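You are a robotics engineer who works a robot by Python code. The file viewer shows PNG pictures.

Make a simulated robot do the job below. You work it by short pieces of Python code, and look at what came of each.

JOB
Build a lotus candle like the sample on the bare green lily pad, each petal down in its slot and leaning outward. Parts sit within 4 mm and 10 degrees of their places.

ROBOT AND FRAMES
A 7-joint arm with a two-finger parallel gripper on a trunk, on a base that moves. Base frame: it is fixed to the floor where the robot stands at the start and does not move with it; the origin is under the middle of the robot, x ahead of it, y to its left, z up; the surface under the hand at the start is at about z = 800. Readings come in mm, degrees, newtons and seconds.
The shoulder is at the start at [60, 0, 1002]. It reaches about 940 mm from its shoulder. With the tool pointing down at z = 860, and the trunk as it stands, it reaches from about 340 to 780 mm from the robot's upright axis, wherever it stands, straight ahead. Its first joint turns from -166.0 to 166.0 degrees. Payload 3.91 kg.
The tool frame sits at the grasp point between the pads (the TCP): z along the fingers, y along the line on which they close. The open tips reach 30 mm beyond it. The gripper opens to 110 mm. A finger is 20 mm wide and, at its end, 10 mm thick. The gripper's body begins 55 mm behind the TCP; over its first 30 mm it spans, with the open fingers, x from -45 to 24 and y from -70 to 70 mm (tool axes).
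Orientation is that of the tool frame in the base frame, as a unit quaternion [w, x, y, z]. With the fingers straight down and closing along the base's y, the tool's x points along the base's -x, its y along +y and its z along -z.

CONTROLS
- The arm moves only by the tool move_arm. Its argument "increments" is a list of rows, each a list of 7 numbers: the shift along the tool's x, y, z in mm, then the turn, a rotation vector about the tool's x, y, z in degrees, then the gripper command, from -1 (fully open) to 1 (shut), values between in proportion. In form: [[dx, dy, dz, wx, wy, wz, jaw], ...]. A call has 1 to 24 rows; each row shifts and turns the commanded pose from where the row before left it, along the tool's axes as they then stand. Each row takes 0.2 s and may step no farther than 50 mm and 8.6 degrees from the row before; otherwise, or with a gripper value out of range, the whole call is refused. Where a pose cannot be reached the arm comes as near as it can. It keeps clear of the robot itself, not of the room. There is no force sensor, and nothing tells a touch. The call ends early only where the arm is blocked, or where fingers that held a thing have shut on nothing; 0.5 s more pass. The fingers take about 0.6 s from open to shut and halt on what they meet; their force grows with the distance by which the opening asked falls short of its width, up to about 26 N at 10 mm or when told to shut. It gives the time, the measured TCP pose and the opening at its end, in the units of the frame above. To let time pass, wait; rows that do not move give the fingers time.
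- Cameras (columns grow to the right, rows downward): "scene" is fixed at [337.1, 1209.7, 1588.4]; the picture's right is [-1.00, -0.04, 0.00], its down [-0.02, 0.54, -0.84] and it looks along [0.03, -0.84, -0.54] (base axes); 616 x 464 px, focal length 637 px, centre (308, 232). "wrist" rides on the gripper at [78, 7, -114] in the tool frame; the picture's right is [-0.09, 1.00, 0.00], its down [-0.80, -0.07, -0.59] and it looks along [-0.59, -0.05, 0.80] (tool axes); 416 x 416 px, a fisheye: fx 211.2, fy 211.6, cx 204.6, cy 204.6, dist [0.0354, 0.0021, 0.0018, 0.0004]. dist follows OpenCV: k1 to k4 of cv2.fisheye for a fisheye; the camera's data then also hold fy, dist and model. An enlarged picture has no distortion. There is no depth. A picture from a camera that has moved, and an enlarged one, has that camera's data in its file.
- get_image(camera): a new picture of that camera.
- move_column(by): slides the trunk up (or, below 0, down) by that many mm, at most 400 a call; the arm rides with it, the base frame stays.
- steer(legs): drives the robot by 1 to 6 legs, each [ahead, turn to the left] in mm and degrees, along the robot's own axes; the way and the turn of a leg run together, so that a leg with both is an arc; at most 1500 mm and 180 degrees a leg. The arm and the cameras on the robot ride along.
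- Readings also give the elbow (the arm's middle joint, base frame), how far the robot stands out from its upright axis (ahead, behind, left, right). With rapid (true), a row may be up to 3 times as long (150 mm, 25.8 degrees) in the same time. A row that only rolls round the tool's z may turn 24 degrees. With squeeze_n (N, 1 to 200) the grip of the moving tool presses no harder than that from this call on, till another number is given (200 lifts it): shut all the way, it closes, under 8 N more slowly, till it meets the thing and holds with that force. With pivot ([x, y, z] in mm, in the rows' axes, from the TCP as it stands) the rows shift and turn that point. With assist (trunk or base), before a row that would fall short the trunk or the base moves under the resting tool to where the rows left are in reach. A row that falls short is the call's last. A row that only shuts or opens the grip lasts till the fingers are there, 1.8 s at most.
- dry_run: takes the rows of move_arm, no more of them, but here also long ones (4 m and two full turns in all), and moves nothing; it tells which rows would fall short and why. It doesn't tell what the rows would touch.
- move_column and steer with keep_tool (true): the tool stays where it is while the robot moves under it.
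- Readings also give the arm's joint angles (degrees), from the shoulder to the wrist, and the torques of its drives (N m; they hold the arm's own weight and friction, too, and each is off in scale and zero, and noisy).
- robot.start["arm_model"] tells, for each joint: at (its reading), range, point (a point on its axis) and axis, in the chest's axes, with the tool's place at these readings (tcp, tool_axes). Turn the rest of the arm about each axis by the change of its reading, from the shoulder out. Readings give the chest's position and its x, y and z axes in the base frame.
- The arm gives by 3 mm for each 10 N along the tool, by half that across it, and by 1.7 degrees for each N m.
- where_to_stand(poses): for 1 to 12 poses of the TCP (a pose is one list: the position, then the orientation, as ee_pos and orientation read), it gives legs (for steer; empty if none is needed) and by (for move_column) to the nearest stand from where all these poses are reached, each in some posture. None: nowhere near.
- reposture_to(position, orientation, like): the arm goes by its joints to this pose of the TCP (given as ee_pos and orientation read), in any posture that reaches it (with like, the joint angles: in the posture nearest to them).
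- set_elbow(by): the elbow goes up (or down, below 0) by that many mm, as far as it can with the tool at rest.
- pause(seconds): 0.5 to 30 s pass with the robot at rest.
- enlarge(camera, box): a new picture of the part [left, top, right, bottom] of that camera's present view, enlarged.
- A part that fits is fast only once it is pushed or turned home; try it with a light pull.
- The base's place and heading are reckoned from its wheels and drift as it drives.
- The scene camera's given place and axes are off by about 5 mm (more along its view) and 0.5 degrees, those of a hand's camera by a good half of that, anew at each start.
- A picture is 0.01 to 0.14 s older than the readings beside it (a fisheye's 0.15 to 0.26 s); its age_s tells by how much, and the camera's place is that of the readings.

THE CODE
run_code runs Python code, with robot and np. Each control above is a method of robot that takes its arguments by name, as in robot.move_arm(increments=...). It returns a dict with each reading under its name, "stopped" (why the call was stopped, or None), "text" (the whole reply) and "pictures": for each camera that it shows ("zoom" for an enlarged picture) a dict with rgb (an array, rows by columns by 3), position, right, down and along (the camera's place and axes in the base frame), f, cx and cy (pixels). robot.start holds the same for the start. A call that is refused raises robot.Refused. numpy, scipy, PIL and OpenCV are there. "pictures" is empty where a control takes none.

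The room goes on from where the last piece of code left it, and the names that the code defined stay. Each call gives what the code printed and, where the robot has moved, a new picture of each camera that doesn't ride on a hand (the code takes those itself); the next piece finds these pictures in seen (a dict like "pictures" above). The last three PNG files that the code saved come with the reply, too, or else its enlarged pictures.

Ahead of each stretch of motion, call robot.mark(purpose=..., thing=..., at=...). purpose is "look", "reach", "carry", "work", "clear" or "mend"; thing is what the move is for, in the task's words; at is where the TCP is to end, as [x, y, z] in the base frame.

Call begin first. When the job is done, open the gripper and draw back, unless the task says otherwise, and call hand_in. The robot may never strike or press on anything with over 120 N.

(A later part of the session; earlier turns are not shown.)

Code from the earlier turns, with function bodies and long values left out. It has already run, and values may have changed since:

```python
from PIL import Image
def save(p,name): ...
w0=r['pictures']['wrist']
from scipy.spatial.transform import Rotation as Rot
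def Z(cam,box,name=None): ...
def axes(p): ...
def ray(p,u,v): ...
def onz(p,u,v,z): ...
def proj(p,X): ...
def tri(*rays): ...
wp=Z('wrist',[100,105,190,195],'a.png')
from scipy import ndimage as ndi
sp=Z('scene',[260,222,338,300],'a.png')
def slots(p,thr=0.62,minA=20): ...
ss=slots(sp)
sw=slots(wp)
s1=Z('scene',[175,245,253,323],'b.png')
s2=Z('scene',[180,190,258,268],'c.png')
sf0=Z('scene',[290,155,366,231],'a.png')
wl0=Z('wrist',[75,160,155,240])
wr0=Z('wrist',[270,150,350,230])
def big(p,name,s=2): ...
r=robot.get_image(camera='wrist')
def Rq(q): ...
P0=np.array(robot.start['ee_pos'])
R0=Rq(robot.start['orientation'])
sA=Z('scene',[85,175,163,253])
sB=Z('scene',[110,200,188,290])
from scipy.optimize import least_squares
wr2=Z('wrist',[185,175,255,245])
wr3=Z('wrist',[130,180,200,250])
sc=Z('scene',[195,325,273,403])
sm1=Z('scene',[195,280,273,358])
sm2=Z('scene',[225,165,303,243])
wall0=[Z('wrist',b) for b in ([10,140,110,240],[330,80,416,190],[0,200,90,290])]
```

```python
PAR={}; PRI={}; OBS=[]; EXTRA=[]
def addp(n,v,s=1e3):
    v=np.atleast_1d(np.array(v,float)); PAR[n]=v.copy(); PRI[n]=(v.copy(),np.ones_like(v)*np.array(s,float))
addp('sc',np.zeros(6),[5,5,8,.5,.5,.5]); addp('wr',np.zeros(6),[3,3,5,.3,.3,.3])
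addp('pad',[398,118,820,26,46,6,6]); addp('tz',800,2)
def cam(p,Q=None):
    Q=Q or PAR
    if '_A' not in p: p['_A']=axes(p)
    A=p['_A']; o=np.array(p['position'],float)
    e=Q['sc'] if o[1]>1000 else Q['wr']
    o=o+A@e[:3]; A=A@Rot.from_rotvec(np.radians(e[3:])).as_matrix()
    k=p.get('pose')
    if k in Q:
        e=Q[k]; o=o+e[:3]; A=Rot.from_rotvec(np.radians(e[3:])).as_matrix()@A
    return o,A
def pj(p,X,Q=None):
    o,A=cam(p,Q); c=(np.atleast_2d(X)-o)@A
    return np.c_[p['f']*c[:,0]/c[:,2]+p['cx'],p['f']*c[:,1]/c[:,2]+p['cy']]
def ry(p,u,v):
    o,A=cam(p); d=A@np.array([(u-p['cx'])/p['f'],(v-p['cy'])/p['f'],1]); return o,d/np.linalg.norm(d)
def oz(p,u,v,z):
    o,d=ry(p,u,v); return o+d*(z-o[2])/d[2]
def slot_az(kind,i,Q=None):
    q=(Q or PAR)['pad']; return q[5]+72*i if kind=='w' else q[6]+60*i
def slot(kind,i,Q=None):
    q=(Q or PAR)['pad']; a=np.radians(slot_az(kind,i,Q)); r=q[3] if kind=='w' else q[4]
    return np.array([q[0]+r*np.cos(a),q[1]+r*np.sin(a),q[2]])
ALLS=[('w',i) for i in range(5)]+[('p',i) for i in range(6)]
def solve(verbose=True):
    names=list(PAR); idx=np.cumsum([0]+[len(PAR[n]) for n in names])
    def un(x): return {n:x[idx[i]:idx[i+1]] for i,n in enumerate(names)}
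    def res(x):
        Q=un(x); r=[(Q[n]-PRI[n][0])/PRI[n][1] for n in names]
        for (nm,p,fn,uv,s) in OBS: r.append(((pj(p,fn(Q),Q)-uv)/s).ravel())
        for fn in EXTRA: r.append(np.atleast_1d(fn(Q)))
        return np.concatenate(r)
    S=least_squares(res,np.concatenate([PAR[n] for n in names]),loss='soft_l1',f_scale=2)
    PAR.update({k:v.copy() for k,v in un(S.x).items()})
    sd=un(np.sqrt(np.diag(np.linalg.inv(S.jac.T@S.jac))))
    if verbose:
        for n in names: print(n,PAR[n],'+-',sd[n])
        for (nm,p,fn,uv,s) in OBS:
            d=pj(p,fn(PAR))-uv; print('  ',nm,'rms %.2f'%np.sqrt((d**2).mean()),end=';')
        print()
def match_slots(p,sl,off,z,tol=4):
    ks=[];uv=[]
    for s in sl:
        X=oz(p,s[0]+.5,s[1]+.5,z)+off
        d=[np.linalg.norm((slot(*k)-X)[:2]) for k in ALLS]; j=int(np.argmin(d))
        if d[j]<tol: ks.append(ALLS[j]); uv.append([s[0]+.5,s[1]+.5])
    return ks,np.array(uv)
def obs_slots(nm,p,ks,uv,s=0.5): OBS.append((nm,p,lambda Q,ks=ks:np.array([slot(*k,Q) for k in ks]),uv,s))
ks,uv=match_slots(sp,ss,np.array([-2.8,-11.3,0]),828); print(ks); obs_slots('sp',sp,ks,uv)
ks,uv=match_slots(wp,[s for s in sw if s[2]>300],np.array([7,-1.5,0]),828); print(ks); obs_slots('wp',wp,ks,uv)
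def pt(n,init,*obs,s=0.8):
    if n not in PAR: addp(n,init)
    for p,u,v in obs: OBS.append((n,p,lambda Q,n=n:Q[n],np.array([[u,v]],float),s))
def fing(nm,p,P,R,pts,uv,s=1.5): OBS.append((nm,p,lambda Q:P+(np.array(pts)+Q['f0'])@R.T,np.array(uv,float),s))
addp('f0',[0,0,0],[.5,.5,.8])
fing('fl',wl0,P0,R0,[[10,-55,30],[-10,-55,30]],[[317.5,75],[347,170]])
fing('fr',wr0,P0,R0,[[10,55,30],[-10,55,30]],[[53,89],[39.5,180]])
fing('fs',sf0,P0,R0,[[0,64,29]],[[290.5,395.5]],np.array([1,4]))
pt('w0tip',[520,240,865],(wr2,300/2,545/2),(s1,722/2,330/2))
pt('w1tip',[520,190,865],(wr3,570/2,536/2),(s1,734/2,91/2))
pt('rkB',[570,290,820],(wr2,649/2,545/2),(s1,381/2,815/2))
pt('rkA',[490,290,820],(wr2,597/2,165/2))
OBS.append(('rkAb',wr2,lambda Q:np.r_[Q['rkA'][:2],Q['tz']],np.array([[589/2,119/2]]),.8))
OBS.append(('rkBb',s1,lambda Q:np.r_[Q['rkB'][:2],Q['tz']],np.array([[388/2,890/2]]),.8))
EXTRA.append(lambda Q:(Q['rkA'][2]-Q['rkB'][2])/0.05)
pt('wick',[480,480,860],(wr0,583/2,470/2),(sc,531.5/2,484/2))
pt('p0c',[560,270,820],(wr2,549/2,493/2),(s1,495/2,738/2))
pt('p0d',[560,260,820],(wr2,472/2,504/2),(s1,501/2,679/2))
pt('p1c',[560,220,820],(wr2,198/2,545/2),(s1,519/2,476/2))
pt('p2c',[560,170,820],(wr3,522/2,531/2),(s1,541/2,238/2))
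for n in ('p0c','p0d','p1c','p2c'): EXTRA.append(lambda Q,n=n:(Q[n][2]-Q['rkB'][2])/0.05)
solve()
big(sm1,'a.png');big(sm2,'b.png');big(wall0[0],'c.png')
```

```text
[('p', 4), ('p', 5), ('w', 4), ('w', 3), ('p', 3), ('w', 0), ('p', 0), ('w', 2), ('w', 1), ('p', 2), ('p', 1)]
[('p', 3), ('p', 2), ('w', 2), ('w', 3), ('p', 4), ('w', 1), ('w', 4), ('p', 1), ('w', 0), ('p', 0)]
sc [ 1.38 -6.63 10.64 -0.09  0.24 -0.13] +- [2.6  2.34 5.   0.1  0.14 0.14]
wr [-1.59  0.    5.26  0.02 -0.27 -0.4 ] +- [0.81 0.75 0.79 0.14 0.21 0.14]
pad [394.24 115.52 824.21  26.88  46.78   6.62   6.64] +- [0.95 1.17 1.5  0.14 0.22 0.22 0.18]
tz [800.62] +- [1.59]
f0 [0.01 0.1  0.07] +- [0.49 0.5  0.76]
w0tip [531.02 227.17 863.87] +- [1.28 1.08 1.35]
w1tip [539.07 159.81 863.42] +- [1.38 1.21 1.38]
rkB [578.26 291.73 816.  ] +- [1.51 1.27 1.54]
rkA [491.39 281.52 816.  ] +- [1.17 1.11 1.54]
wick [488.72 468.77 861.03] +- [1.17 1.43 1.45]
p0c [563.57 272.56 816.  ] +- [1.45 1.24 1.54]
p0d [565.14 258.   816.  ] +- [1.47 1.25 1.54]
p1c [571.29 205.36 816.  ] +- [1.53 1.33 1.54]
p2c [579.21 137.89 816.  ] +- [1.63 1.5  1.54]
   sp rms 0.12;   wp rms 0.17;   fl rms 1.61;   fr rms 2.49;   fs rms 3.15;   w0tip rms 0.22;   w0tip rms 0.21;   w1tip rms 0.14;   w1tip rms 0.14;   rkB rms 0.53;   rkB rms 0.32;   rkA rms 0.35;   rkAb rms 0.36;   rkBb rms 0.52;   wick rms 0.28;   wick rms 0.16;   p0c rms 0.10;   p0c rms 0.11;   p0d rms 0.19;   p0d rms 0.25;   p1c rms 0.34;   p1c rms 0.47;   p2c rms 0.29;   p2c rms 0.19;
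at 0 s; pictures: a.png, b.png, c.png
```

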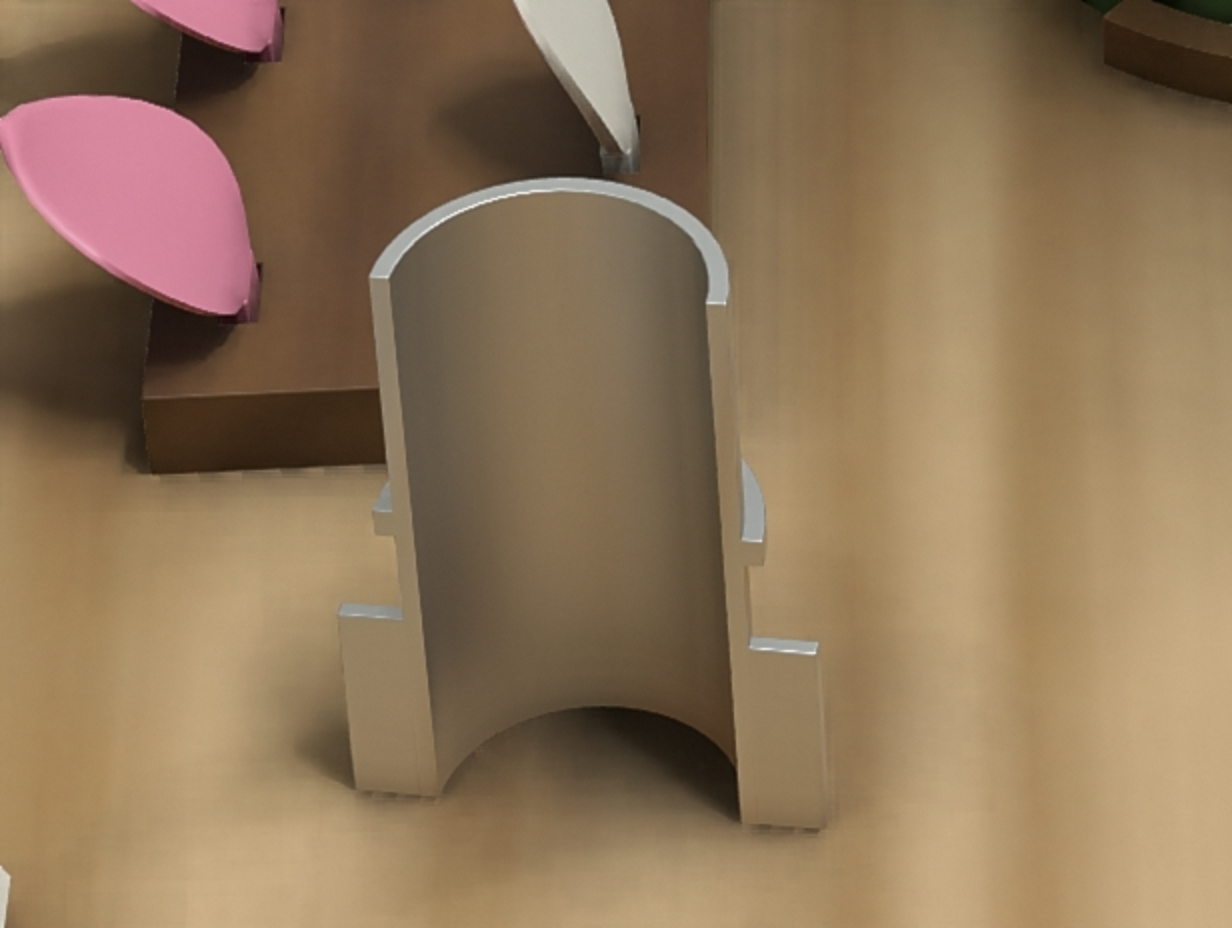

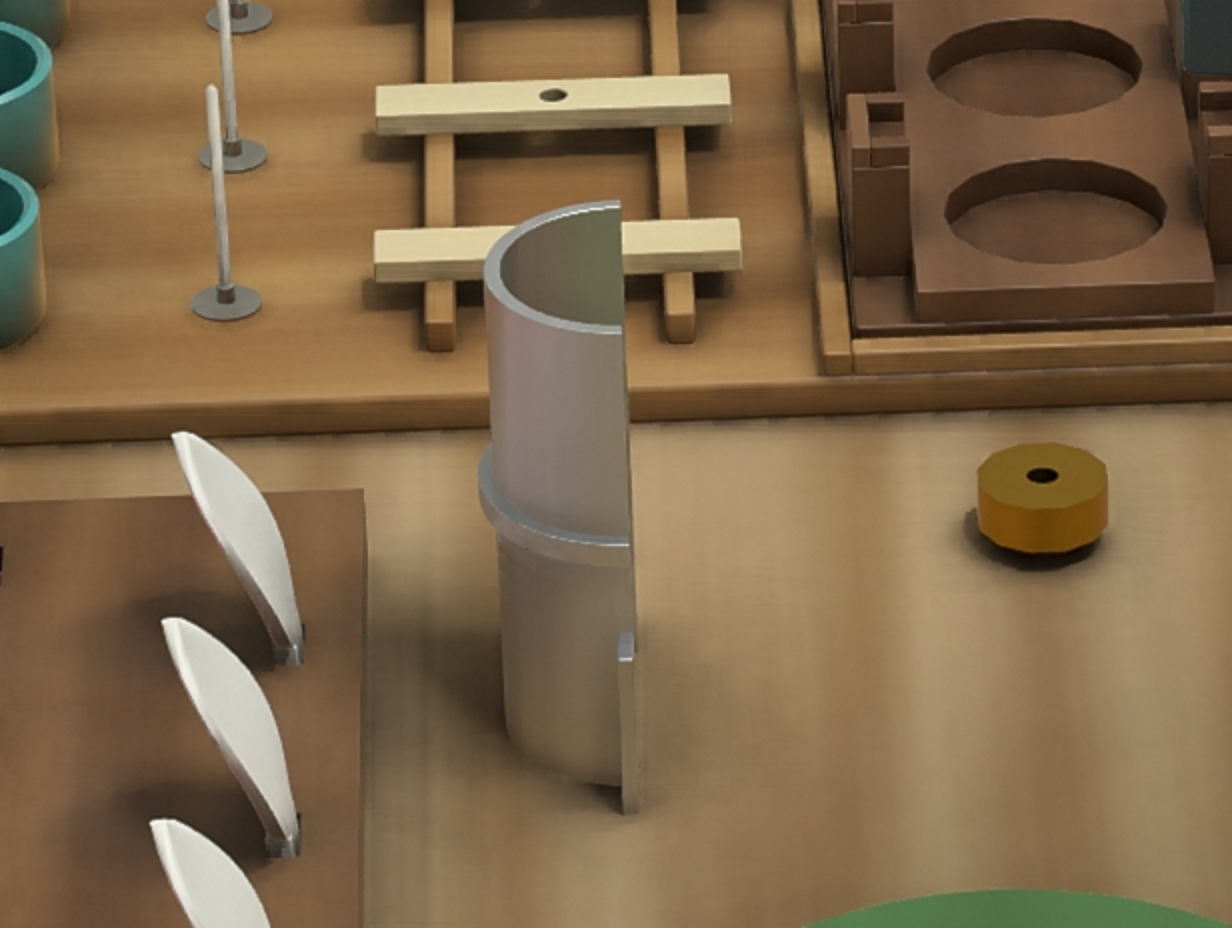

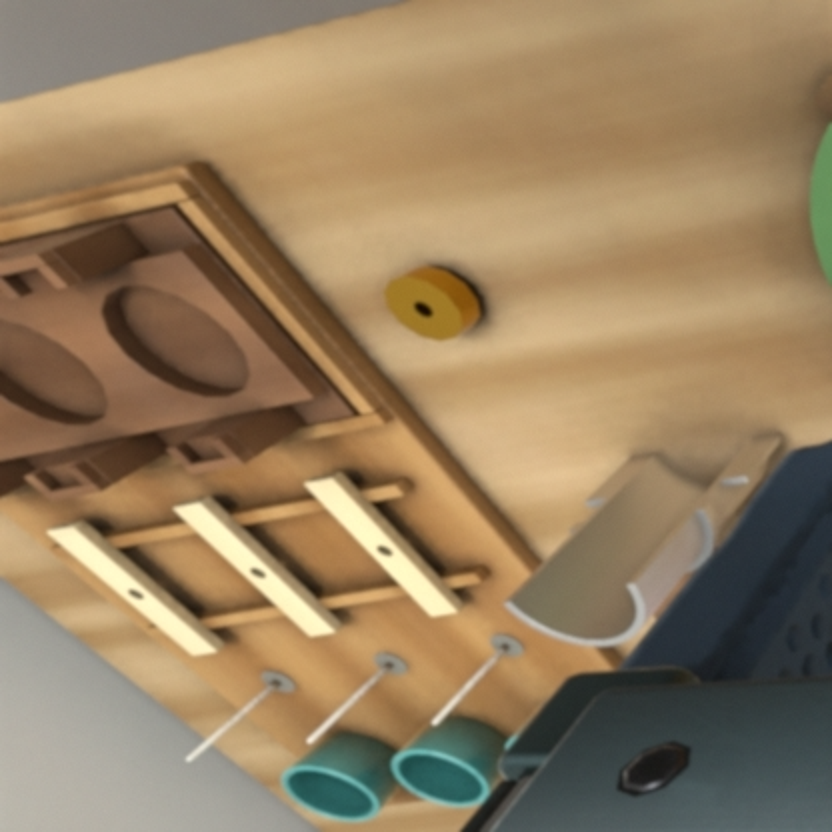

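```python
pt('nut',[390,-80,815],(wall0[0],423.5/2,309/2),(sm2,1042/2,475/2))
pt('bar2',[490,-200,830],(wall0[0],258.5/2,572.5/2),(sm2,553/2,95/2))
pt('wk1',[540,-150,850],(wall0[0],435/2,723/2),(sm2,211.5/2,88/2))
solve(False)
for n in ('sc','wr','pad','tz','nut','wk1','rkB','p0c','p0d','w0tip','wick'): print(n,PAR[n])
def height(p,base,u,v):
    o,d=ry(p,u,v); t=np.dot(base[:2]-o[:2],d[:2])/np.dot(d[:2],d[:2]); return o+d*t
b=oz(sm1,740/2,822/2,800.5); print('mould1',b,height(sm1,b,708/2,303/2), oz(sm1,438/2,795/2,800.5), oz(sm1,600/2,707/2,800.5))
b=oz(sm2,620/2,785/2,800.5); print('mould2',b,height(sm2,b,620/2,333/2), oz(sm2,505/2,725/2,800.5))
b=oz(sB,838/2,862/2,800.5); t=height(sB,b,790/2,518/2); print('box',b,t,oz(sB,870/2,85/2,t[2]))
zt=t[2]
for uv in ((1140,312),(960,130),(850,527),(198,350)): print('sample pink tip',oz(sA,uv[0]/2,uv[1]/2,zt+24+40))
print('sample wick',oz(sA,660/2,270/2,zt+24+50))
az=np.radians(6.63); er=np.array([np.cos(az),np.sin(az),0]); et=np.array([-np.sin(az),np.cos(az),0]); ez=np.array([0,0,1.])
zr=PAR['rkB'][2]
def onplane(p,u,v,X0,n):
    o,d=ry(p,u,v); return o+d*np.dot(X0-o,n)/np.dot(d,n)
Sp0=(PAR['p0c']+PAR['p0d'])/2+2.6*er
def loc(X,S): return np.array([(X-S)@er,(X-S)@et,(X-S)[2]])
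print('pink tip',loc(onplane(s1,231/2,543/2,Sp0,et),Sp0))
a=oz(wr2,316/2,266/2,zr);b=oz(wr2,234/2,277/2,zr); Sw0=(a+b)/2+2.6*er; print(a,b,loc(Sw0,Sp0),loc(PAR['w0tip'],Sw0))
for z in (20,25,30): 
    print(z,'white',loc(oz(wr2,184/2,400/2,zr+z),Sw0),loc(oz(wr2,383/2,385/2,zr+z),Sw0),'pink',loc(oz(wr2,406/2,625/2,zr+z),Sp0),loc(oz(wr2,649/2,610/2,zr+z),Sp0))
for s,k in ((ss[8],('p',0)),(ss[7],('w',0)),(ss[10],('w',1))):
    pts=np.array([oz(sp,u+.5,v+.5,PAR['pad'][2]) for u,v in s[3]]); print(k,np.sqrt(12*np.linalg.eigvalsh(np.cov(pts[:,:2].T))))
```

```text
sc [ 1.41 -6.96 10.66 -0.1   0.23 -0.13]
wr [-1.38 -0.    5.26  0.01 -0.34 -0.43]
pad [394.27 115.19 824.1   26.89  46.8    6.62   6.63]
tz [800.51]
nut [ 400.91 -116.69  814.68]
wk1 [ 575.76 -188.21  860.77]
rkB [578.34 291.42 815.88]
p0c [563.63 272.25 815.88]
p0d [565.21 257.69 815.89]
w0tip [531.06 226.92 863.82]
wick [488.77 468.44 860.89]
mould1 [476.25 366.07 800.5 ] [475.82 366.   899.91] [522.04 362.16 800.5 ] [500.47 342.04 800.5 ]
mould2 [477.4  -20.41 800.5 ] [474.15 -20.78 899.63] [501.71 -40.86 800.5 ]
box [648.13 183.32 800.5 ] [647.98 183.27 882.25] [667.02  23.95 882.25]
sample pink tip [654.07 103.53 946.25]
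sample pink tip [699.51  42.05 946.25]
sample pink tip [685.35 173.65 946.25]
sample pink tip [807.82 122.9  946.25]
sample wick [732.15 110.24 956.25]
pink tip [35.87 -0.   35.69]
[508.37 231.96 815.88] [509.57 217.38 815.88] [-59.74 -33.62  -0.  ] [19.6  -0.31 47.94]
20 white [  7.25 -18.03  20.  ] [10.7  16.23 20.  ] pink [  6.98 -22.38  20.  ] [11.88 22.14 20.  ]
25 white [  3.51 -17.1   25.  ] [ 6.9  16.66 25.  ] pink [  2.35 -21.88  25.  ] [ 7.18 21.97 25.  ]
30 white [ -0.23 -16.16  30.  ] [ 3.11 17.08 30.  ] pink [ -2.28 -21.39  30.  ] [ 2.48 21.8  30.  ]
('p', 0) [ 5.56 14.81]
('w', 0) [ 5.56 14.97]
('w', 1) [ 5.8  14.87]
at 0 s; pictures: none, as the robot has not moved
```

```python
from scipy.interpolate import PchipInterpolator
from PIL import ImageDraw
def mask_pink(p):
    im=p['rgb'].astype(float); return (im[...,2]>im[...,1]*1.02)&(im[...,0]>im[...,1]*1.2)&(im[...,0]>90)
def mask_white(p):
    im=p['rgb'].astype(float); return (im[...,2]>im[...,0]*0.76)&(im[...,1]>im[...,0]*0.85)&(im[...,0]>105)&(im[...,1]<im[...,0]*1.12)
def comp(m,u,v):
    lab,n=ndi.label(ndi.binary_opening(m)); k=lab[int(v),int(u)]
    return ndi.binary_fill_holes(lab==k) if k else None
TK=np.array([0,.08,.2,.35,.5,.65,.8,.92,1])
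def blade(m,nt=41,ns=9):
    al,L,h0,r0,cup,th=m[:6]; w=PchipInterpolator(TK,m[6:])
    t=np.linspace(0,1,nt)[:,None]; s=np.linspace(-1,1,ns)[None]
    y=s*w(t); a=np.radians(al); out=[]
    for sg in (-.5,.5):
        n=cup*(y/20)**2+sg*th
        out.append(np.stack([r0+t*L*np.sin(a)-n*np.cos(a),y,h0+t*L*np.cos(a)+n*np.sin(a)],-1))
    return np.array(out)
def frame(azd):
    a=np.radians(azd); return np.array([[np.cos(a),-np.sin(a),0],[np.sin(a),np.cos(a),0],[0,0,1]])
FR=frame(6.63)
RP=[Sp0-67.7*i*et for i in range(6)]; RW=[Sw0-67.7*i*et for i in range(5)]
ang=np.radians(np.arange(0,360,6)); DIRS=np.c_[np.cos(ang),np.sin(ang)]
def support(m):
    yy,xx=np.nonzero(m); P=np.c_[xx,yy]+.5; d=P@DIRS.T; j=d.argmax(0); return d.max(0)+.3,P[j]
def fit_blade(views,m0):
    D=[]
    for p,S,F,mk,ok in views:
        c=pj(p,S+F@blade(m0)[0,8,4])[0]; m=comp(mk(p),*c); h,P=support(m)
        base=pj(p,S)[0]; scale=p['f']/np.linalg.norm(S-cam(p)[0])
        good=(np.linalg.norm(P-base,axis=1)>10*scale)&ok(P); D.append((p,S,F,h,good,scale))
    def res(m):
        B=blade(m).reshape(-1,3); r=[(m-m0)/np.array([5,5,1.5,1,3,1]+[3]*9)*.3]
        for p,S,F,h,good,scale in D: r.append((((pj(p,S+B@F.T)@DIRS.T).max(0)-h)/scale)[good])
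        return np.concatenate(r)
    S=least_squares(res,m0,loss='soft_l1',f_scale=.3); print('rms',np.sqrt((S.fun**2).mean())); return S.x
al=lambda P:np.ones(len(P),bool)
mw=fit_blade([(s1,RW[1],FR,mask_white,al),(s2,RW[3],FR,mask_white,al),(wr2,RW[0],FR,mask_white,al),(wr3,RW[1],FR,mask_white,al),(wr3,RW[2],FR,mask_white,al)],np.array([22,50,1.5,0,4,3,5,10,15,17,16.5,14,9,4,.7]))
mp=fit_blade([(s1,RP[0],FR,mask_pink,al),(s1,RP[1],FR,mask_pink,al),(s2,RP[4],FR,mask_pink,al),(wr2,RP[0],FR,mask_pink,lambda P:P[:,1]<316)],np.array([45,50,1.5,0,4,3,5,12,19,22,21.5,18,12,5,.7]))
print(mw,mp,sep='\n')
for m in (mw,mp):
    B=blade(m); print(B[:,8:26:2,-1].mean(0))
# finger profile
for U,V in ((106,178),(150,172),(205,175),(235,197),(280,250),(320,307),(360,320),(410,322),(470,385),(520,450),(600,510),(750,685)):
    X=onplane(wr0,U/2,V/2,P0+R0@np.array([9,0,0]),R0[:,0]); print((X-P0)@R0-[0,55,0])
```

```text
Traceback (most recent call last):
  File "code10", line 39, in <module>
    mw=fit_blade([(s1,RW[1],FR,mask_white,al),(s2,RW[3],FR,mask_white,al),(wr2,RW[0],FR,mask_white,al),(wr3,RW[1],FR,mask_white,al),(wr3,RW[2],FR,mask_white,al)],np.array([22,50,1.5,0,4,3,5,10,15,17,16.5,14,9,4,.7]))
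  File "code10", line 30, in fit_blade
    c=pj(p,S+F@blade(m0)[0,8,4])[0]; m=comp(mk(p),*c); h,P=support(m)
                                                           ~~~~~~~^^^
  File "code10", line 26, in support
    yy,xx=np.nonzero(m); P=np.c_[xx,yy]+.5; d=P@DIRS.T; j=d.argmax(0); return d.max(0)+.3,P[j]
          ~~~~~~~~~~^^^
ValueError: Calling nonzero on 0d arrays is not allowed. Use np.atleast_1d(scalar).nonzero() instead.
at 0 s; pictures: none, as the robot has not moved
```

```python
m0=np.array([22,50,1.5,0,4,3,5,10,15,17,16.5,14,9,4,.7])
for p,S in ((s1,RW[1]),(s2,RW[3]),(wr2,RW[0]),(wr3,RW[1]),(wr3,RW[2])):
    c=pj(p,S+FR@blade(m0)[0,16,4])[0]; print(c,p['rgb'][int(c[1]),int(c[0])],p['rgb'][int(c[1]),int(c[0])-60])
Image.fromarray((np.hstack([mask_white(s1)[:416],mask_white(wr2)])*255).astype('uint8')).save('a.png')
Image.fromarray((np.hstack([mask_pink(s1)[:416],mask_pink(wr2)])*255).astype('uint8')).save('b.png')
```

```text
[404.9  112.69] [202 199 187] [109  79  56]
[383.61 225.59] [198 191 181] [107  79  58]
[144.1  194.74] [214 211 199] [111  85  64]
[286.88 193.33] [199 197 188] [125  92  63]
[110.76 220.92] [210 209 199] [129  96  67]
at 0 s; pictures: a.png, b.png
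```

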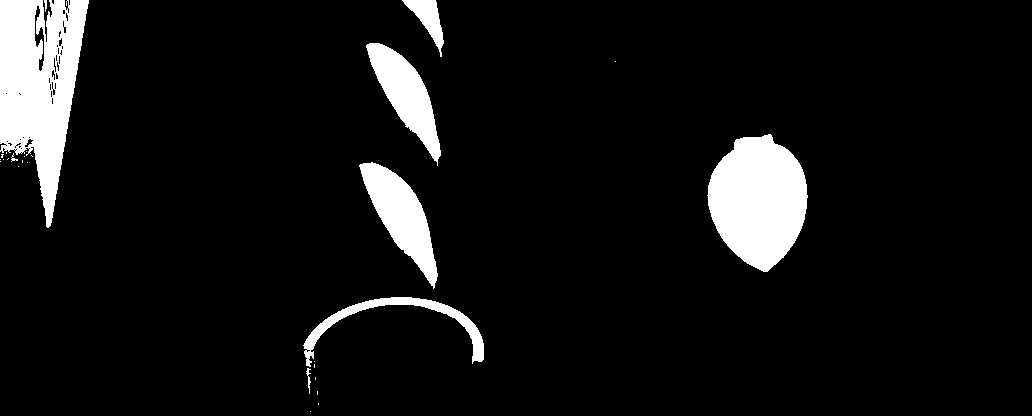

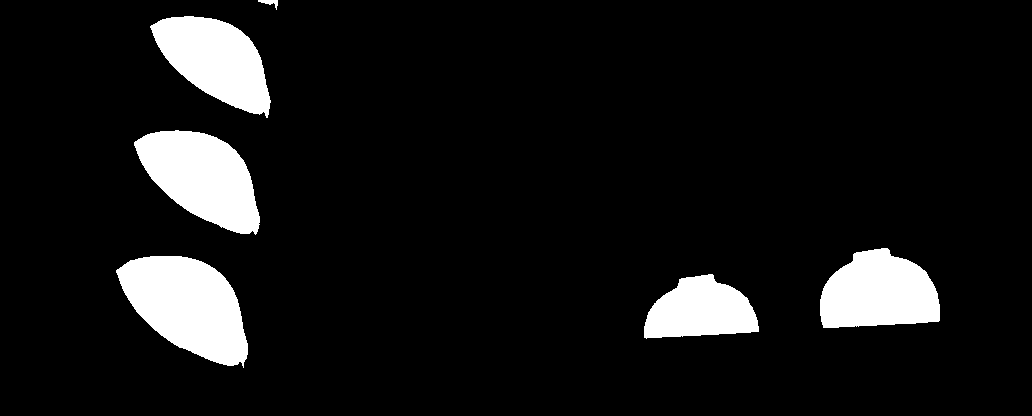

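```python
def comp(m,u,v):
    m=ndi.binary_opening(m); lab,n=ndi.label(m); yy,xx=np.nonzero(m); j=np.argmin((xx-u)**2+(yy-v)**2)
    return ndi.binary_fill_holes(lab==lab[yy[j],xx[j]])
mw=fit_blade([(s1,RW[1],FR,mask_white,al),(s1,RW[0],FR,mask_white,al),(s2,RW[3],FR,mask_white,al),(wr2,RW[0],FR,mask_white,al),(wr3,RW[1],FR,mask_white,al),(wr3,RW[2],FR,mask_white,al)],np.array([22,50,1.5,0,4,3,5,10,15,17,16.5,14,9,4,.7]))
mp=fit_blade([(s1,RP[0],FR,mask_pink,al),(s1,RP[1],FR,mask_pink,al),(s2,RP[4],FR,mask_pink,al),(wr2,RP[0],FR,mask_pink,lambda P:P[:,1]<316)],np.array([45,50,1.5,0,4,3,5,12,19,22,21.5,18,12,5,.7]))
print(mw,mp,sep='\n')
for m in (mw,mp):
    B=blade(m); print(B[:,8:28:2,-1].mean(0))
for U,V in ((106,178),(150,172),(205,175),(235,197),(280,250),(320,307),(360,320),(410,322),(470,385),(520,450),(600,510),(750,685)):
    X=onplane(wr0,U/2,V/2,P0+R0@np.array([9.5,0,0]),R0[:,0]); print((X-P0)@R0-[0,55,0])
```

```text
rms 0.25113182125335853
rms 0.3032213865275279
[25.23 49.49  2.62 -1.46  4.3   0.9   4.22 10.16 14.2  16.79 17.02 15.27
 11.45  6.46  1.07]
[48.21 48.05  3.47 -0.55  3.28  1.87  4.16 15.16 20.34 22.18 21.25 17.88
 13.26  7.67  1.02]
[[ 0.8  14.2  12.5 ]
 [ 1.52 15.35 14.89]
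 [ 2.28 16.31 17.27]
 [ 3.18 16.79 19.58]
 [ 4.2  16.91 21.84]
 [ 5.23 17.   24.09]
 [ 6.27 17.02 26.33]
 [ 7.42 16.75 28.53]
 [ 8.69 16.08 30.66]
 [ 9.99 15.27 32.79]]
[[ 4.35 20.34 12.41]
 [ 5.93 21.25 14.24]
 [ 7.57 21.92 16.02]
 [ 9.29 22.18 17.69]
 [11.12 22.05 19.26]
 [12.99 21.71 20.77]
 [14.89 21.25 22.25]
 [16.86 20.44 23.64]
 [18.92 19.22 24.95]
 [20.98 17.88 26.24]]
[ 9.5   0.22 30.12]
[ 9.5   4.24 30.67]
[ 9.5   8.54 29.2 ]
[ 9.5   9.43 24.41]
[ 9.5   9.38 14.2 ]
[9.5  8.74 4.56]
[ 9.5  10.74  2.19]
[ 9.5  14.03  1.38]
[ 9.5  14.12 -7.81]
[  9.5   13.48 -16.12]
[  9.5   14.89 -23.2 ]
[  9.5   14.14 -39.77]
at 0 s; pictures: none, as the robot has not moved
```

```python
sg=Z('scene',[285,85,400,225]); big(sg,'a.png')
sfull=robot.get_image(camera='scene')['pictures']['scene']
b=oz(sfull,183,355,800); print('board',b,oz(sfull,165,464,800),onplane(sfull,65,233,b,et))
def Ryaw(y): return frame(y)@np.diag([-1.,1,-1])
CMD={'p':P0.copy(),'R':R0.copy(),'gap':110.}
def jaw(g): return float(np.clip(1-g/55.,-1,1))
def mkrows(poses):
    p,R=CMD['p'],CMD['R']; rows=[]
    for q,S,g in poses:
        rows.append([float(v) for v in np.r_[R.T@(q-p),np.degrees(Rot.from_matrix(R.T@S).as_rotvec()),jaw(g)]]); p,R=q,S
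    return rows
GO={'p':np.array([12.,0,42]),'w':np.array([11.3,0,48])}
for k in ALLS:
    a=slot_az(*k); a=a-360 if a>200 else a
    T=slot(*k)+frame(a)@GO[k[0]]
    G=(RP if k[0]=='p' else RW)[k[1]]+FR@GO[k[0]]
    ps=[(G+[0,0,60],Ryaw(6.63),58),(G,Ryaw(6.63),58),(G+[0,0,70],Ryaw(6.63),58),((G+T)/2+[0,0,80],Ryaw((6.63+a)/2),58),(T+[0,0,70],Ryaw(a),58),(T,Ryaw(a),58)]
    r=robot.dry_run(increments=mkrows(ps)); print(k,round(a),T,r['text'])
```

```text
board [582.03 384.78 800.  ] [562.92 609.21 800.  ] [ 731.17  402.11 1061.92]
('w', 0) 7 [432.21 119.59 872.1 ] every row is in reach
('w', 1) 79 [401.81 152.63 872.1 ] every row is in reach
('w', 2) 151 [361.   133.93 872.1 ] every row is in reach
('w', 3) -137 [366.17  89.34 872.1 ] every row is in reach
('w', 4) -65 [410.18  80.48 872.1 ] every row is in reach
('p', 0) 7 [452.68 121.99 866.1 ] every row is in reach
('p', 1) 67 [417.59 169.17 866.1 ] every row is in reach
('p', 2) 127 [359.19 162.38 866.1 ] every row is in reach
('p', 3) 187 [335.87 108.4  866.1 ] every row is in reach
('p', 4) -113 [370.95  61.22 866.1 ] every row is in reach
('p', 5) -53 [429.36  68.01 866.1 ] every row is in reach
at 0 s; pictures: scene, a.png
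```

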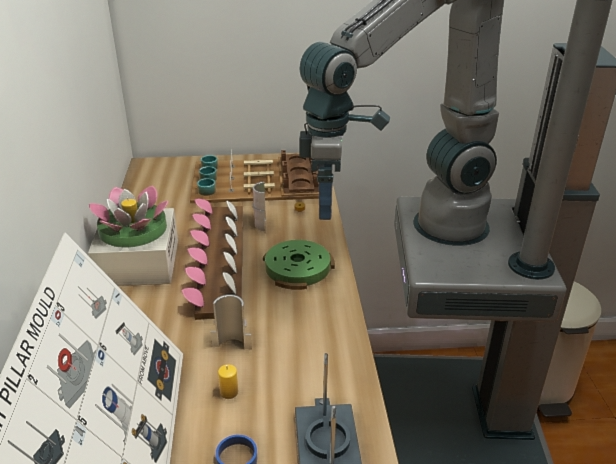

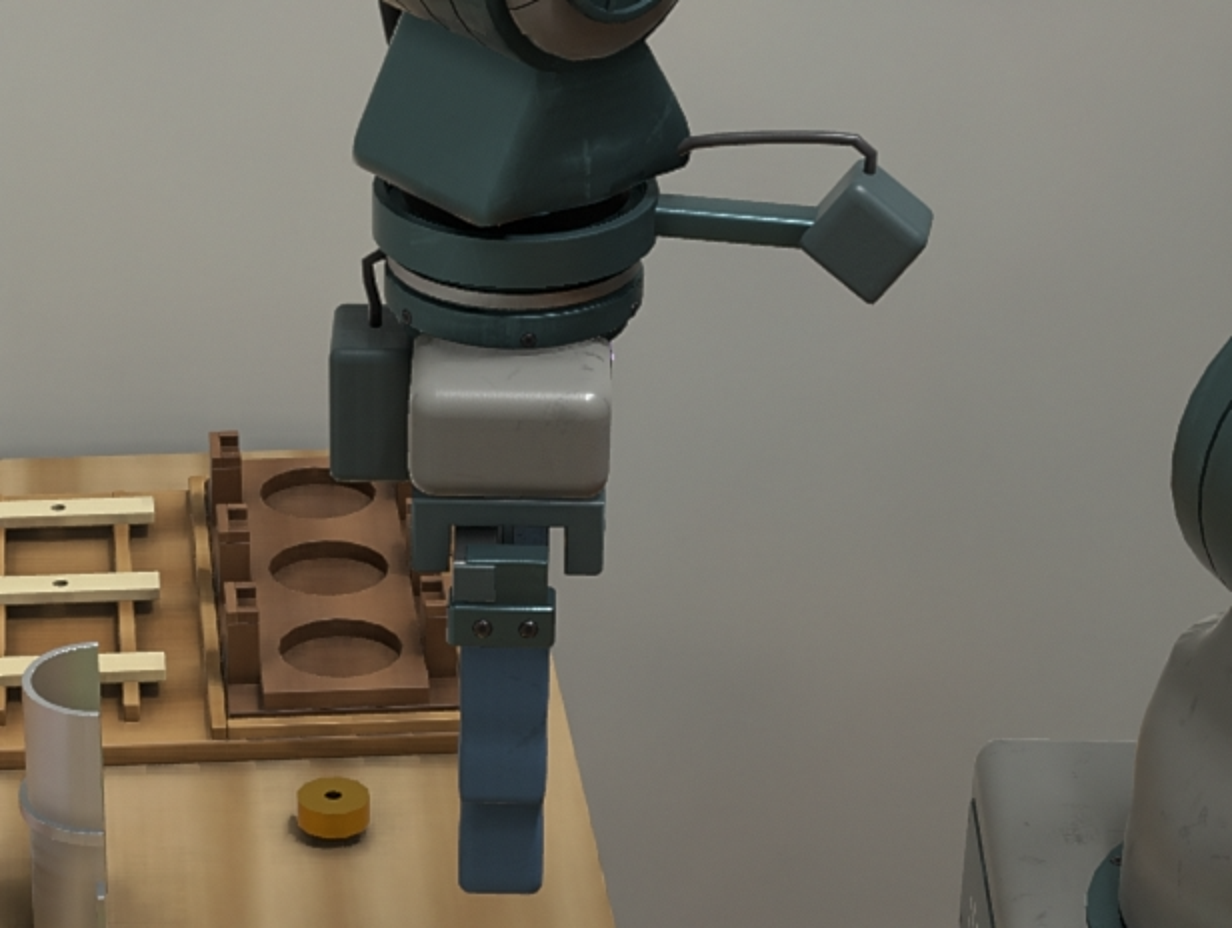

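```python
CMD['yaw']=0.
LOG=[]
def prof(u,a=0.3):
    u=np.clip(u,0,1); v=1/(1-a)
    return np.where(u<a,v*u*u/(2*a),np.where(u>1-a,1-v*(1-u)**2/(2*a),v*(u-a/2)))
def plan(segs):
    # segs: (dpos,dyaw,dgap,row0,row1)
    n=int(np.ceil(max(s[4] for s in segs))); out=[]
    for i in range(1,n+1):
        p=CMD['p'].copy(); y=CMD['yaw']; g=CMD['gap']
        for d,dy,dg,a,b in segs:
            f=float(prof((i-a)/(b-a),min(.35,2.5/(b-a)))); p=p+f*np.array(d,float); y+=f*dy; g+=f*dg
        out.append((p,y,g))
    return out
def run(path,**kw):
    global LAST
    for j in range(0,len(path),24):
        ch=path[j:j+24]
        r=robot.move_arm(increments=mkrows([(p,Ryaw(y),g) for p,y,g in ch]),**kw)
        CMD.update(p=ch[-1][0].copy(),yaw=ch[-1][1],R=Ryaw(ch[-1][1]),gap=ch[-1][2]); LAST=r
        if r['stopped']: print('STOPPED',r['text']); raise RuntimeError('stopped')
    LOG.append((dict(CMD),r))
    e=np.degrees(Rot.from_matrix(Rq(r['orientation'])@CMD['R'].T).as_rotvec())
    print('cmd',CMD['p'],round(CMD['yaw'],1),'err',np.array(r['ee_pos'])-CMD['p'],e,'gap',r['finger_gap'],'t',r['clock'])
    return r
G=RP[0]+FR@GO['p']; T=G+[0,0,32]
robot.mark(purpose='reach',thing='pink petal',at=G.tolist())
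d=T-CMD['p']
r=run(plan([([d[0],d[1],0],6.63,58-110,0,9),([0,0,d[2]],0,0,1,11)]))
print(r['text']); print(r['pictures'].keys())
w=robot.get_image(camera='wrist')['pictures']['wrist']; big(w,'a.png')
print((np.array(w['position'])-r['ee_pos'])@Rq(r['orientation']), Rq(r['orientation']).T@axes(w)*100, R0.T@axes(w0)*100)
```

```text
cmd [578.93 266.65 889.89] 6.6 err [-0.23  0.85 -1.19] [-0.24  0.22 -0.09] gap 57.1 t 2.7
clock: 2.7
ee_pos: [578.7, 267.5, 888.7]
orientation: [-0.002, -0.057, 0.998, -0.002]
finger_gap: 57.1
joint angles: [-18.3, 41.4, 13.7, 84.6, -11.1, 55.6, 28.5]
joint torques: [-0.5, -21.79, 1.68, -7.47, -0.11, -0.06, 0.17]
elbow: [322.7, 98.2, 1265.1]
joints allow a turn about the tool's z of: [190.0, -230.0]
trunk travel left (down, up): [-447.0, 163.0]
robot x, y, heading: [0.2, 0.5, 0.0]
stands out: [637.0, 250.0, 326.0, 258.0]
chest position: [-0.8, -0.3, 1001.7]
chest axes: [[1.0, 0.0, 0.0], [0.0, 1.0, -0.0002], [0.0, 0.0002, 1.0]]
dict_keys([])
[  78.01    6.34 -113.9 ] [[ -8.71 -79.91 -59.49]
 [ 99.62  -7.02  -5.16]
 [ -0.05 -59.71  80.21]] [[ -8.83 -80.1  -59.21]
 [ 99.61  -7.12  -5.23]
 [ -0.03 -59.44  80.42]]
at 3 s; pictures: scene, a.png
```

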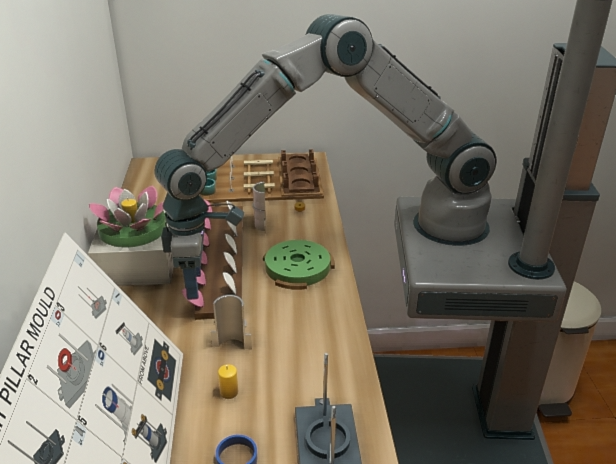

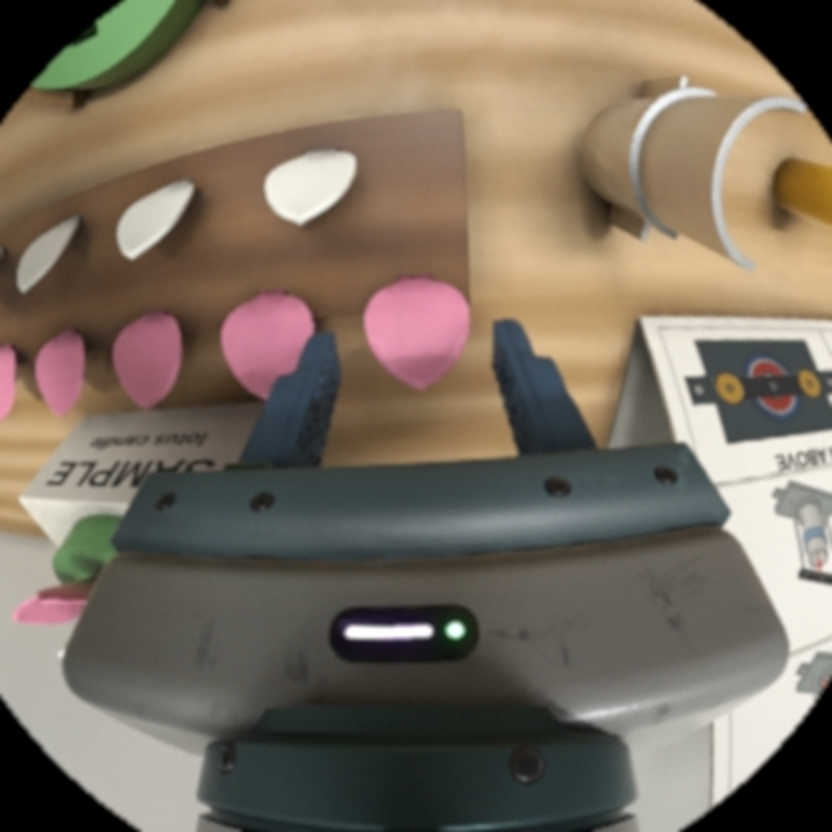

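```python
A0=R0.T@axes(w0); c0=(np.array(w0['position'])-P0)@R0
def tool_from_cam(w):
    R=axes(w)@A0.T; return np.array(w['position'])-R@c0,R
P,R=tool_from_cam(w); print(P-CMD['p'],np.degrees(Rot.from_matrix(R@CMD['R'].T).as_rotvec()))
am=robot.start['arm_model']
def fk(r):
    Rr=np.eye(3);t=np.zeros(3)
    for q,q0,p,a in zip(r['joint angles'],am['at'],am['point'],am['axis']):
        a=np.array(a)/np.linalg.norm(a); S=Rot.from_rotvec(a*np.radians(q-q0)).as_matrix(); p=np.array(p)
        t=t+Rr@(p-S@p); Rr=Rr@S
    C=np.array(r['chest axes']).T
    return np.array(r['chest position'])+C@(Rr@am['tcp']+t), C@Rr@np.array(am['tool_axes']).T
P,R=fk(LAST); print('fk',P-CMD['p'],np.degrees(Rot.from_matrix(R@CMD['R'].T).as_rotvec()),fk(robot.start)[0]-P0)
w1=w; r1=LAST
a1=Z('wrist',[155,115,270,230]); b1=Z('wrist',[120,45,245,125]); c1=Z('wrist',[40,80,170,215])
for p in (a1,b1,c1): p['pose']='q1'
big(a1,'a.png',3); big(b1,'b.png',2); big(c1,'c.png',2)
sf1=Z('scene',[150,240,228,318])
```

```text
[-0.37  0.16  0.28] [-0.23  0.02 -0.02]
fk [-1.16 -0.81 -1.01] [-0.24  0.18 -0.1 ] [-1.92 -0.42 -0.72]
at 3 s; pictures: a.png, b.png, c.png
```

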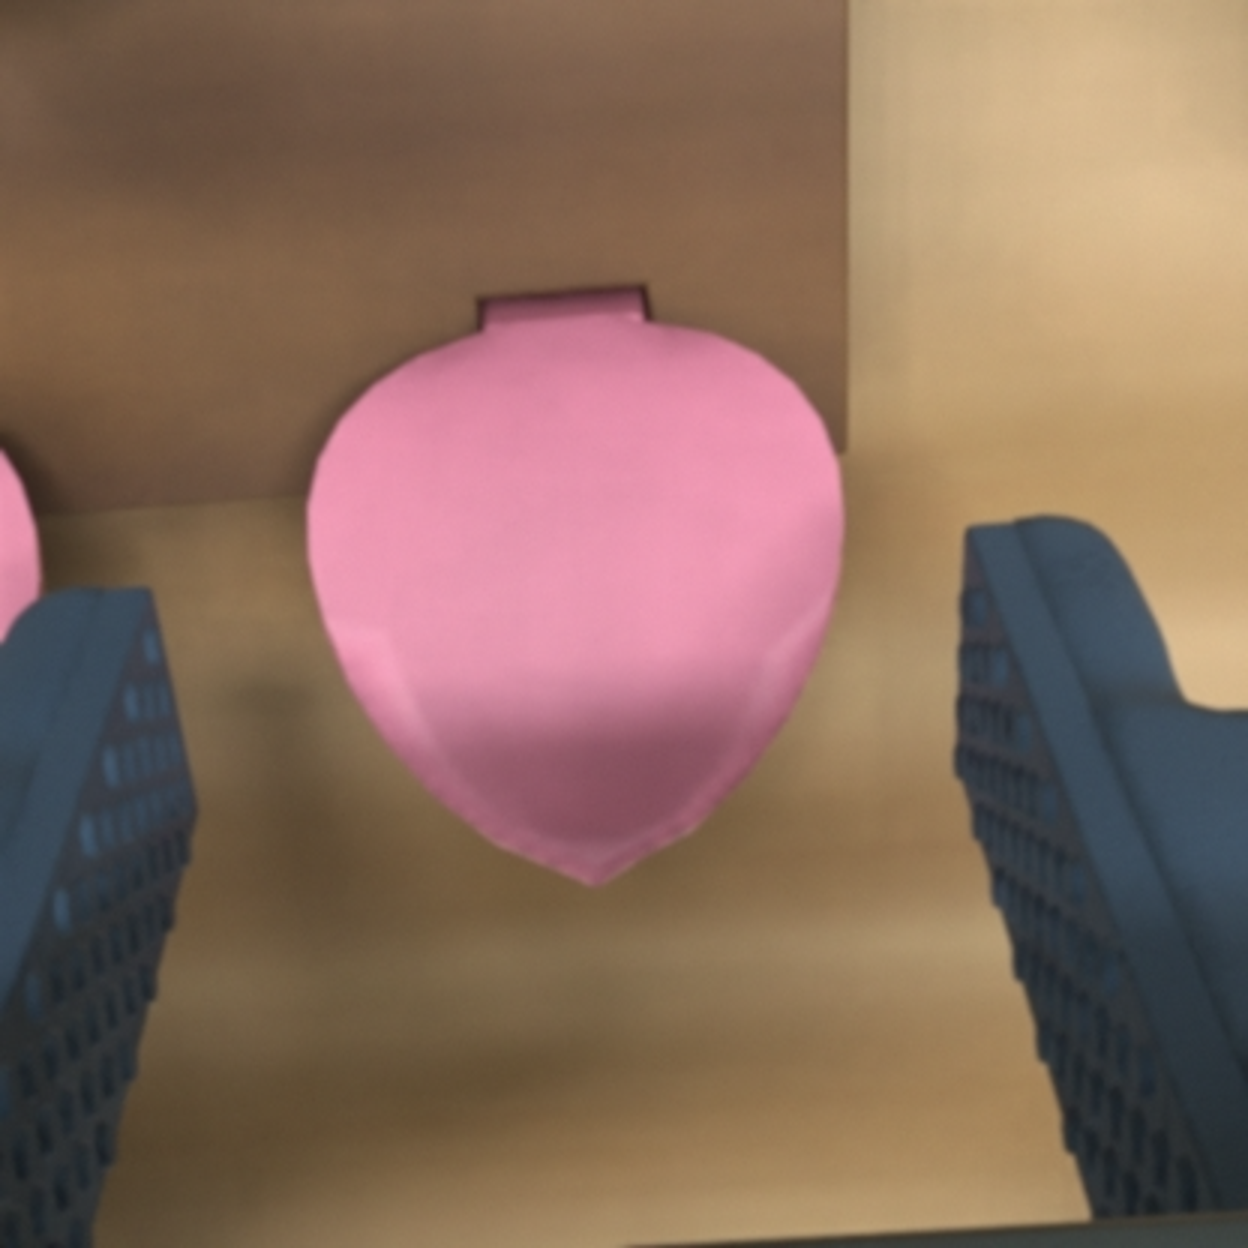

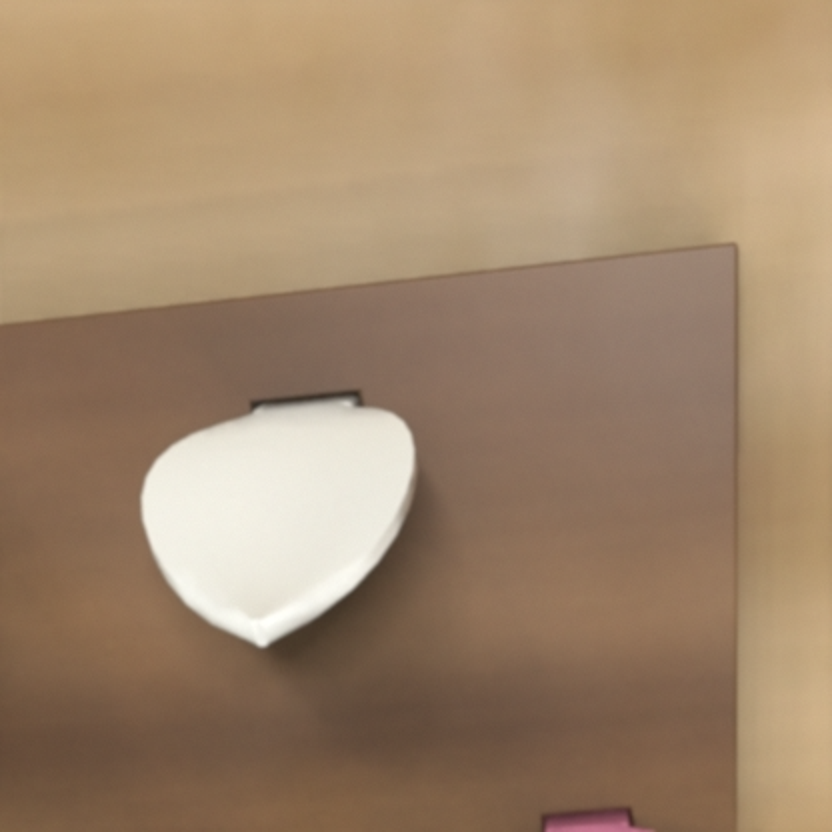

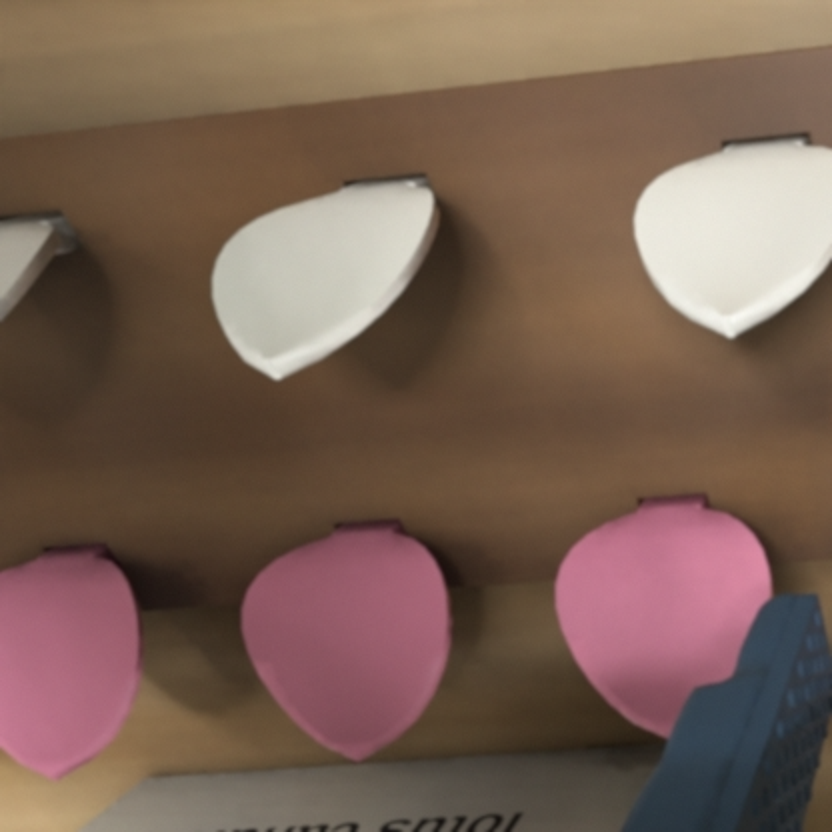

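```python
c0=np.array([78,6.85,-113.8]); u_,s_,vt_=np.linalg.svd(A0+Rq(r1['orientation']).T@axes(w1)); A0=u_@vt_
OBS[:]=[o for o in OBS if o[0] not in('fl','fr')]
def fing2(nm,p,pts,uv,s=1.5):
    p={k:v for k,v in p.items() if k!='pose'}; P,R=tool_from_cam(p)
    pts=np.array(pts,float)
    OBS.append((nm,p,lambda Q:P+(pts+Q['f1'][:3]+np.sign(pts)*[Q['f1'][3],Q['f1'][4],0])@R.T,np.array(uv,float),s))
addp('f1',np.zeros(5),[.4,.3,.5,.3,.3])
fing2('fl',wl0,[[10,-55,30],[-10,-55,30]],[[317.5,75],[347,170]])
fing2('fr',wr0,[[10,55,30],[-10,55,30]],[[53,89],[39.5,180]])
h=57.1/2
fing2('f1',a1,[[10,-h,30],[-10,-h,30],[10,h,30],[-10,h,30]],np.array([[150,588],[198,810],[966,527],[955,765]])/3)
addp('q1',np.zeros(6),[.4,.4,.4,.1,.1,.1]); addp('q0',np.zeros(6),[.4,.4,.4,.1,.1,.1])
for p in [wp,wr2,wr3,wr0]+wall0: p['pose']='q0'
pt('p0c',None,(a1,645/3,283/3)); pt('p0d',None,(a1,476/3,298/3)); pt('rkB',None,(a1,848/3,452/3))
pt('rkA',None,(b1,737/2,243/2)); pt('w0tip',None,(b1,263/2,648/2),(c1,731/2,339/2)); pt('w1tip',None,(c1,278/2,380/2))
pt('p1c',None,(c1,706/2,493.5/2)); pt('p2c',None,(c1,400/2,519/2))
pt('w0c',[508,232,816],(b1,361/2,390/2),(wr2,316/2,266/2)); pt('w0d',[509,217,816],(b1,250/2,401/2),(wr2,234/2,277/2))
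pt('w1c',[516,164,816],(c1,426/2,174/2),(wr3,607/2,268/2)); pt('w2c',[524,97,816],(c1,61/2,211/2),(wr3,262/2,324/2))
pt('p3c',[587,70,816],(c1,104/2,544/2))
pt('p0tip',[602,269,851],(a1,597/3,887/3),(s1,231/2,543/2))
for n in ('w0c','w0d','w1c','w2c','p3c'): EXTRA.append(lambda Q,n=n:(Q[n][2]-Q['rkB'][2])/0.05)
solve()
for n in ('p0c','p0d','p1c','p2c','p3c','w0c','w0d','w1c','w2c','p0tip'): print(n,loc(PAR[n],Sp0))
big(sf1,'a.png')
```

```text
sc [ 1.5  -6.89  6.24 -0.14  0.22 -0.21] +- [2.36 2.08 2.69 0.09 0.12 0.11]
wr [-1.79 -0.    4.61  0.03 -0.16 -0.4 ] +- [0.48 0.56 0.84 0.13 0.12 0.1 ]
pad [394.45 115.35 822.82  26.99  46.98   6.71   6.73] +- [0.64 0.65 1.05 0.09 0.12 0.19 0.14]
tz [799.33] +- [1.03]
f0 [-0.1   0.13  0.54] +- [0.43 0.5  0.8 ]
w0tip [531.74 227.91 862.76] +- [0.64 0.54 0.99]
w1tip [539.76 160.2  862.25] +- [0.71 0.65 1.01]
rkB [578.91 292.79 814.69] +- [0.75 0.59 1.  ]
rkA [491.75 282.44 814.69] +- [0.62 0.56 1.  ]
wick [488.87 470.44 860.25] +- [0.7  0.74 1.02]
p0c [564.14 273.38 814.69] +- [0.72 0.57 1.  ]
p0d [565.85 258.69 814.69] +- [0.73 0.58 1.  ]
p1c [572.12 206.   814.69] +- [0.77 0.62 1.  ]
p2c [580.12 138.4  814.69] +- [0.84 0.71 1.  ]
nut [ 401.31 -116.79  813.58] +- [1.09 1.99 1.73]
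bar2 [ 514.99 -262.35  820.72] +- [1.55 2.83 2.02]
wk1 [ 576.82 -188.21  859.64] +- [1.44 2.11 1.61]
f1 [ 0.08 -0.01 -0.25 -0.35  0.66] +- [0.37 0.3  0.5  0.13 0.25]
q1 [ 0.02 -0.15  0.1   0.01 -0.02 -0.  ] +- [0.38 0.38 0.38 0.09 0.09 0.08]
q0 [-0.08  0.1   0.03 -0.05  0.03  0.04] +- [0.38 0.38 0.38 0.09 0.08 0.08]
w0c [508.68 233.08 814.69] +- [0.66 0.56 1.  ]
w0d [510.27 218.02 814.69] +- [0.67 0.57 1.  ]
w1c [516.71 165.46 814.69] +- [0.72 0.63 1.  ]
w2c [524.38  98.09 814.69] +- [0.79 0.76 1.  ]
p3c [588.31  70.51 814.69] +- [1.01 1.04 1.  ]
p0tip [603.49 270.53 850.46] +- [0.79 0.59 0.99]
   sp rms 0.13;   wp rms 0.16;   fs rms 3.33;   w0tip rms 0.35;   w0tip rms 0.36;   w1tip rms 0.41;   w1tip rms 0.11;   rkB rms 0.45;   rkB rms 0.15;   rkA rms 0.47;   rkAb rms 0.22;   rkBb rms 0.56;   wick rms 0.00;   wick rms 0.00;   p0c rms 0.30;   p0c rms 0.28;   p0d rms 0.50;   p0d rms 0.08;   p1c rms 0.33;   p1c rms 0.38;   p2c rms 0.41;   p2c rms 0.36;   nut rms 0.29;   nut rms 0.15;   bar2 rms 0.20;   bar2 rms 0.11;   wk1 rms 0.06;   wk1 rms 0.03;   fl rms 0.45;   fr rms 1.02;   f1 rms 0.72;   p0c rms 0.36;   p0d rms 0.31;   rkB rms 0.20;   rkA rms 0.17;   w0tip rms 0.23;   w0tip rms 0.13;   w1tip rms 0.27;   p1c rms 0.20;   p2c rms 0.33;   w0c rms 0.32;   w0c rms 0.44;   w0d rms 0.42;   w0d rms 0.60;   w1c rms 0.13;   w1c rms 0.16;   w2c rms 0.28;   w2c rms 0.34;   p3c rms 0.00;   p0tip rms 0.14;   p0tip rms 0.18;
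p0c [-1.91  8.39 -1.2 ]
p0d [-1.91 -6.4  -1.2 ]
p1c [ -1.76 -59.46  -1.19]
p2c [  -1.62 -127.53   -1.2 ]
p3c [  -1.33 -195.91   -1.2 ]
w0c [-61.65 -25.23  -1.19]
w0d [-61.81 -40.38  -1.2 ]
w1c [-61.48 -93.33  -1.2 ]
w2c [ -61.64 -161.14   -1.19]
p0tip [36.85  1.02 34.57]
at 3 s; pictures: a.png
```

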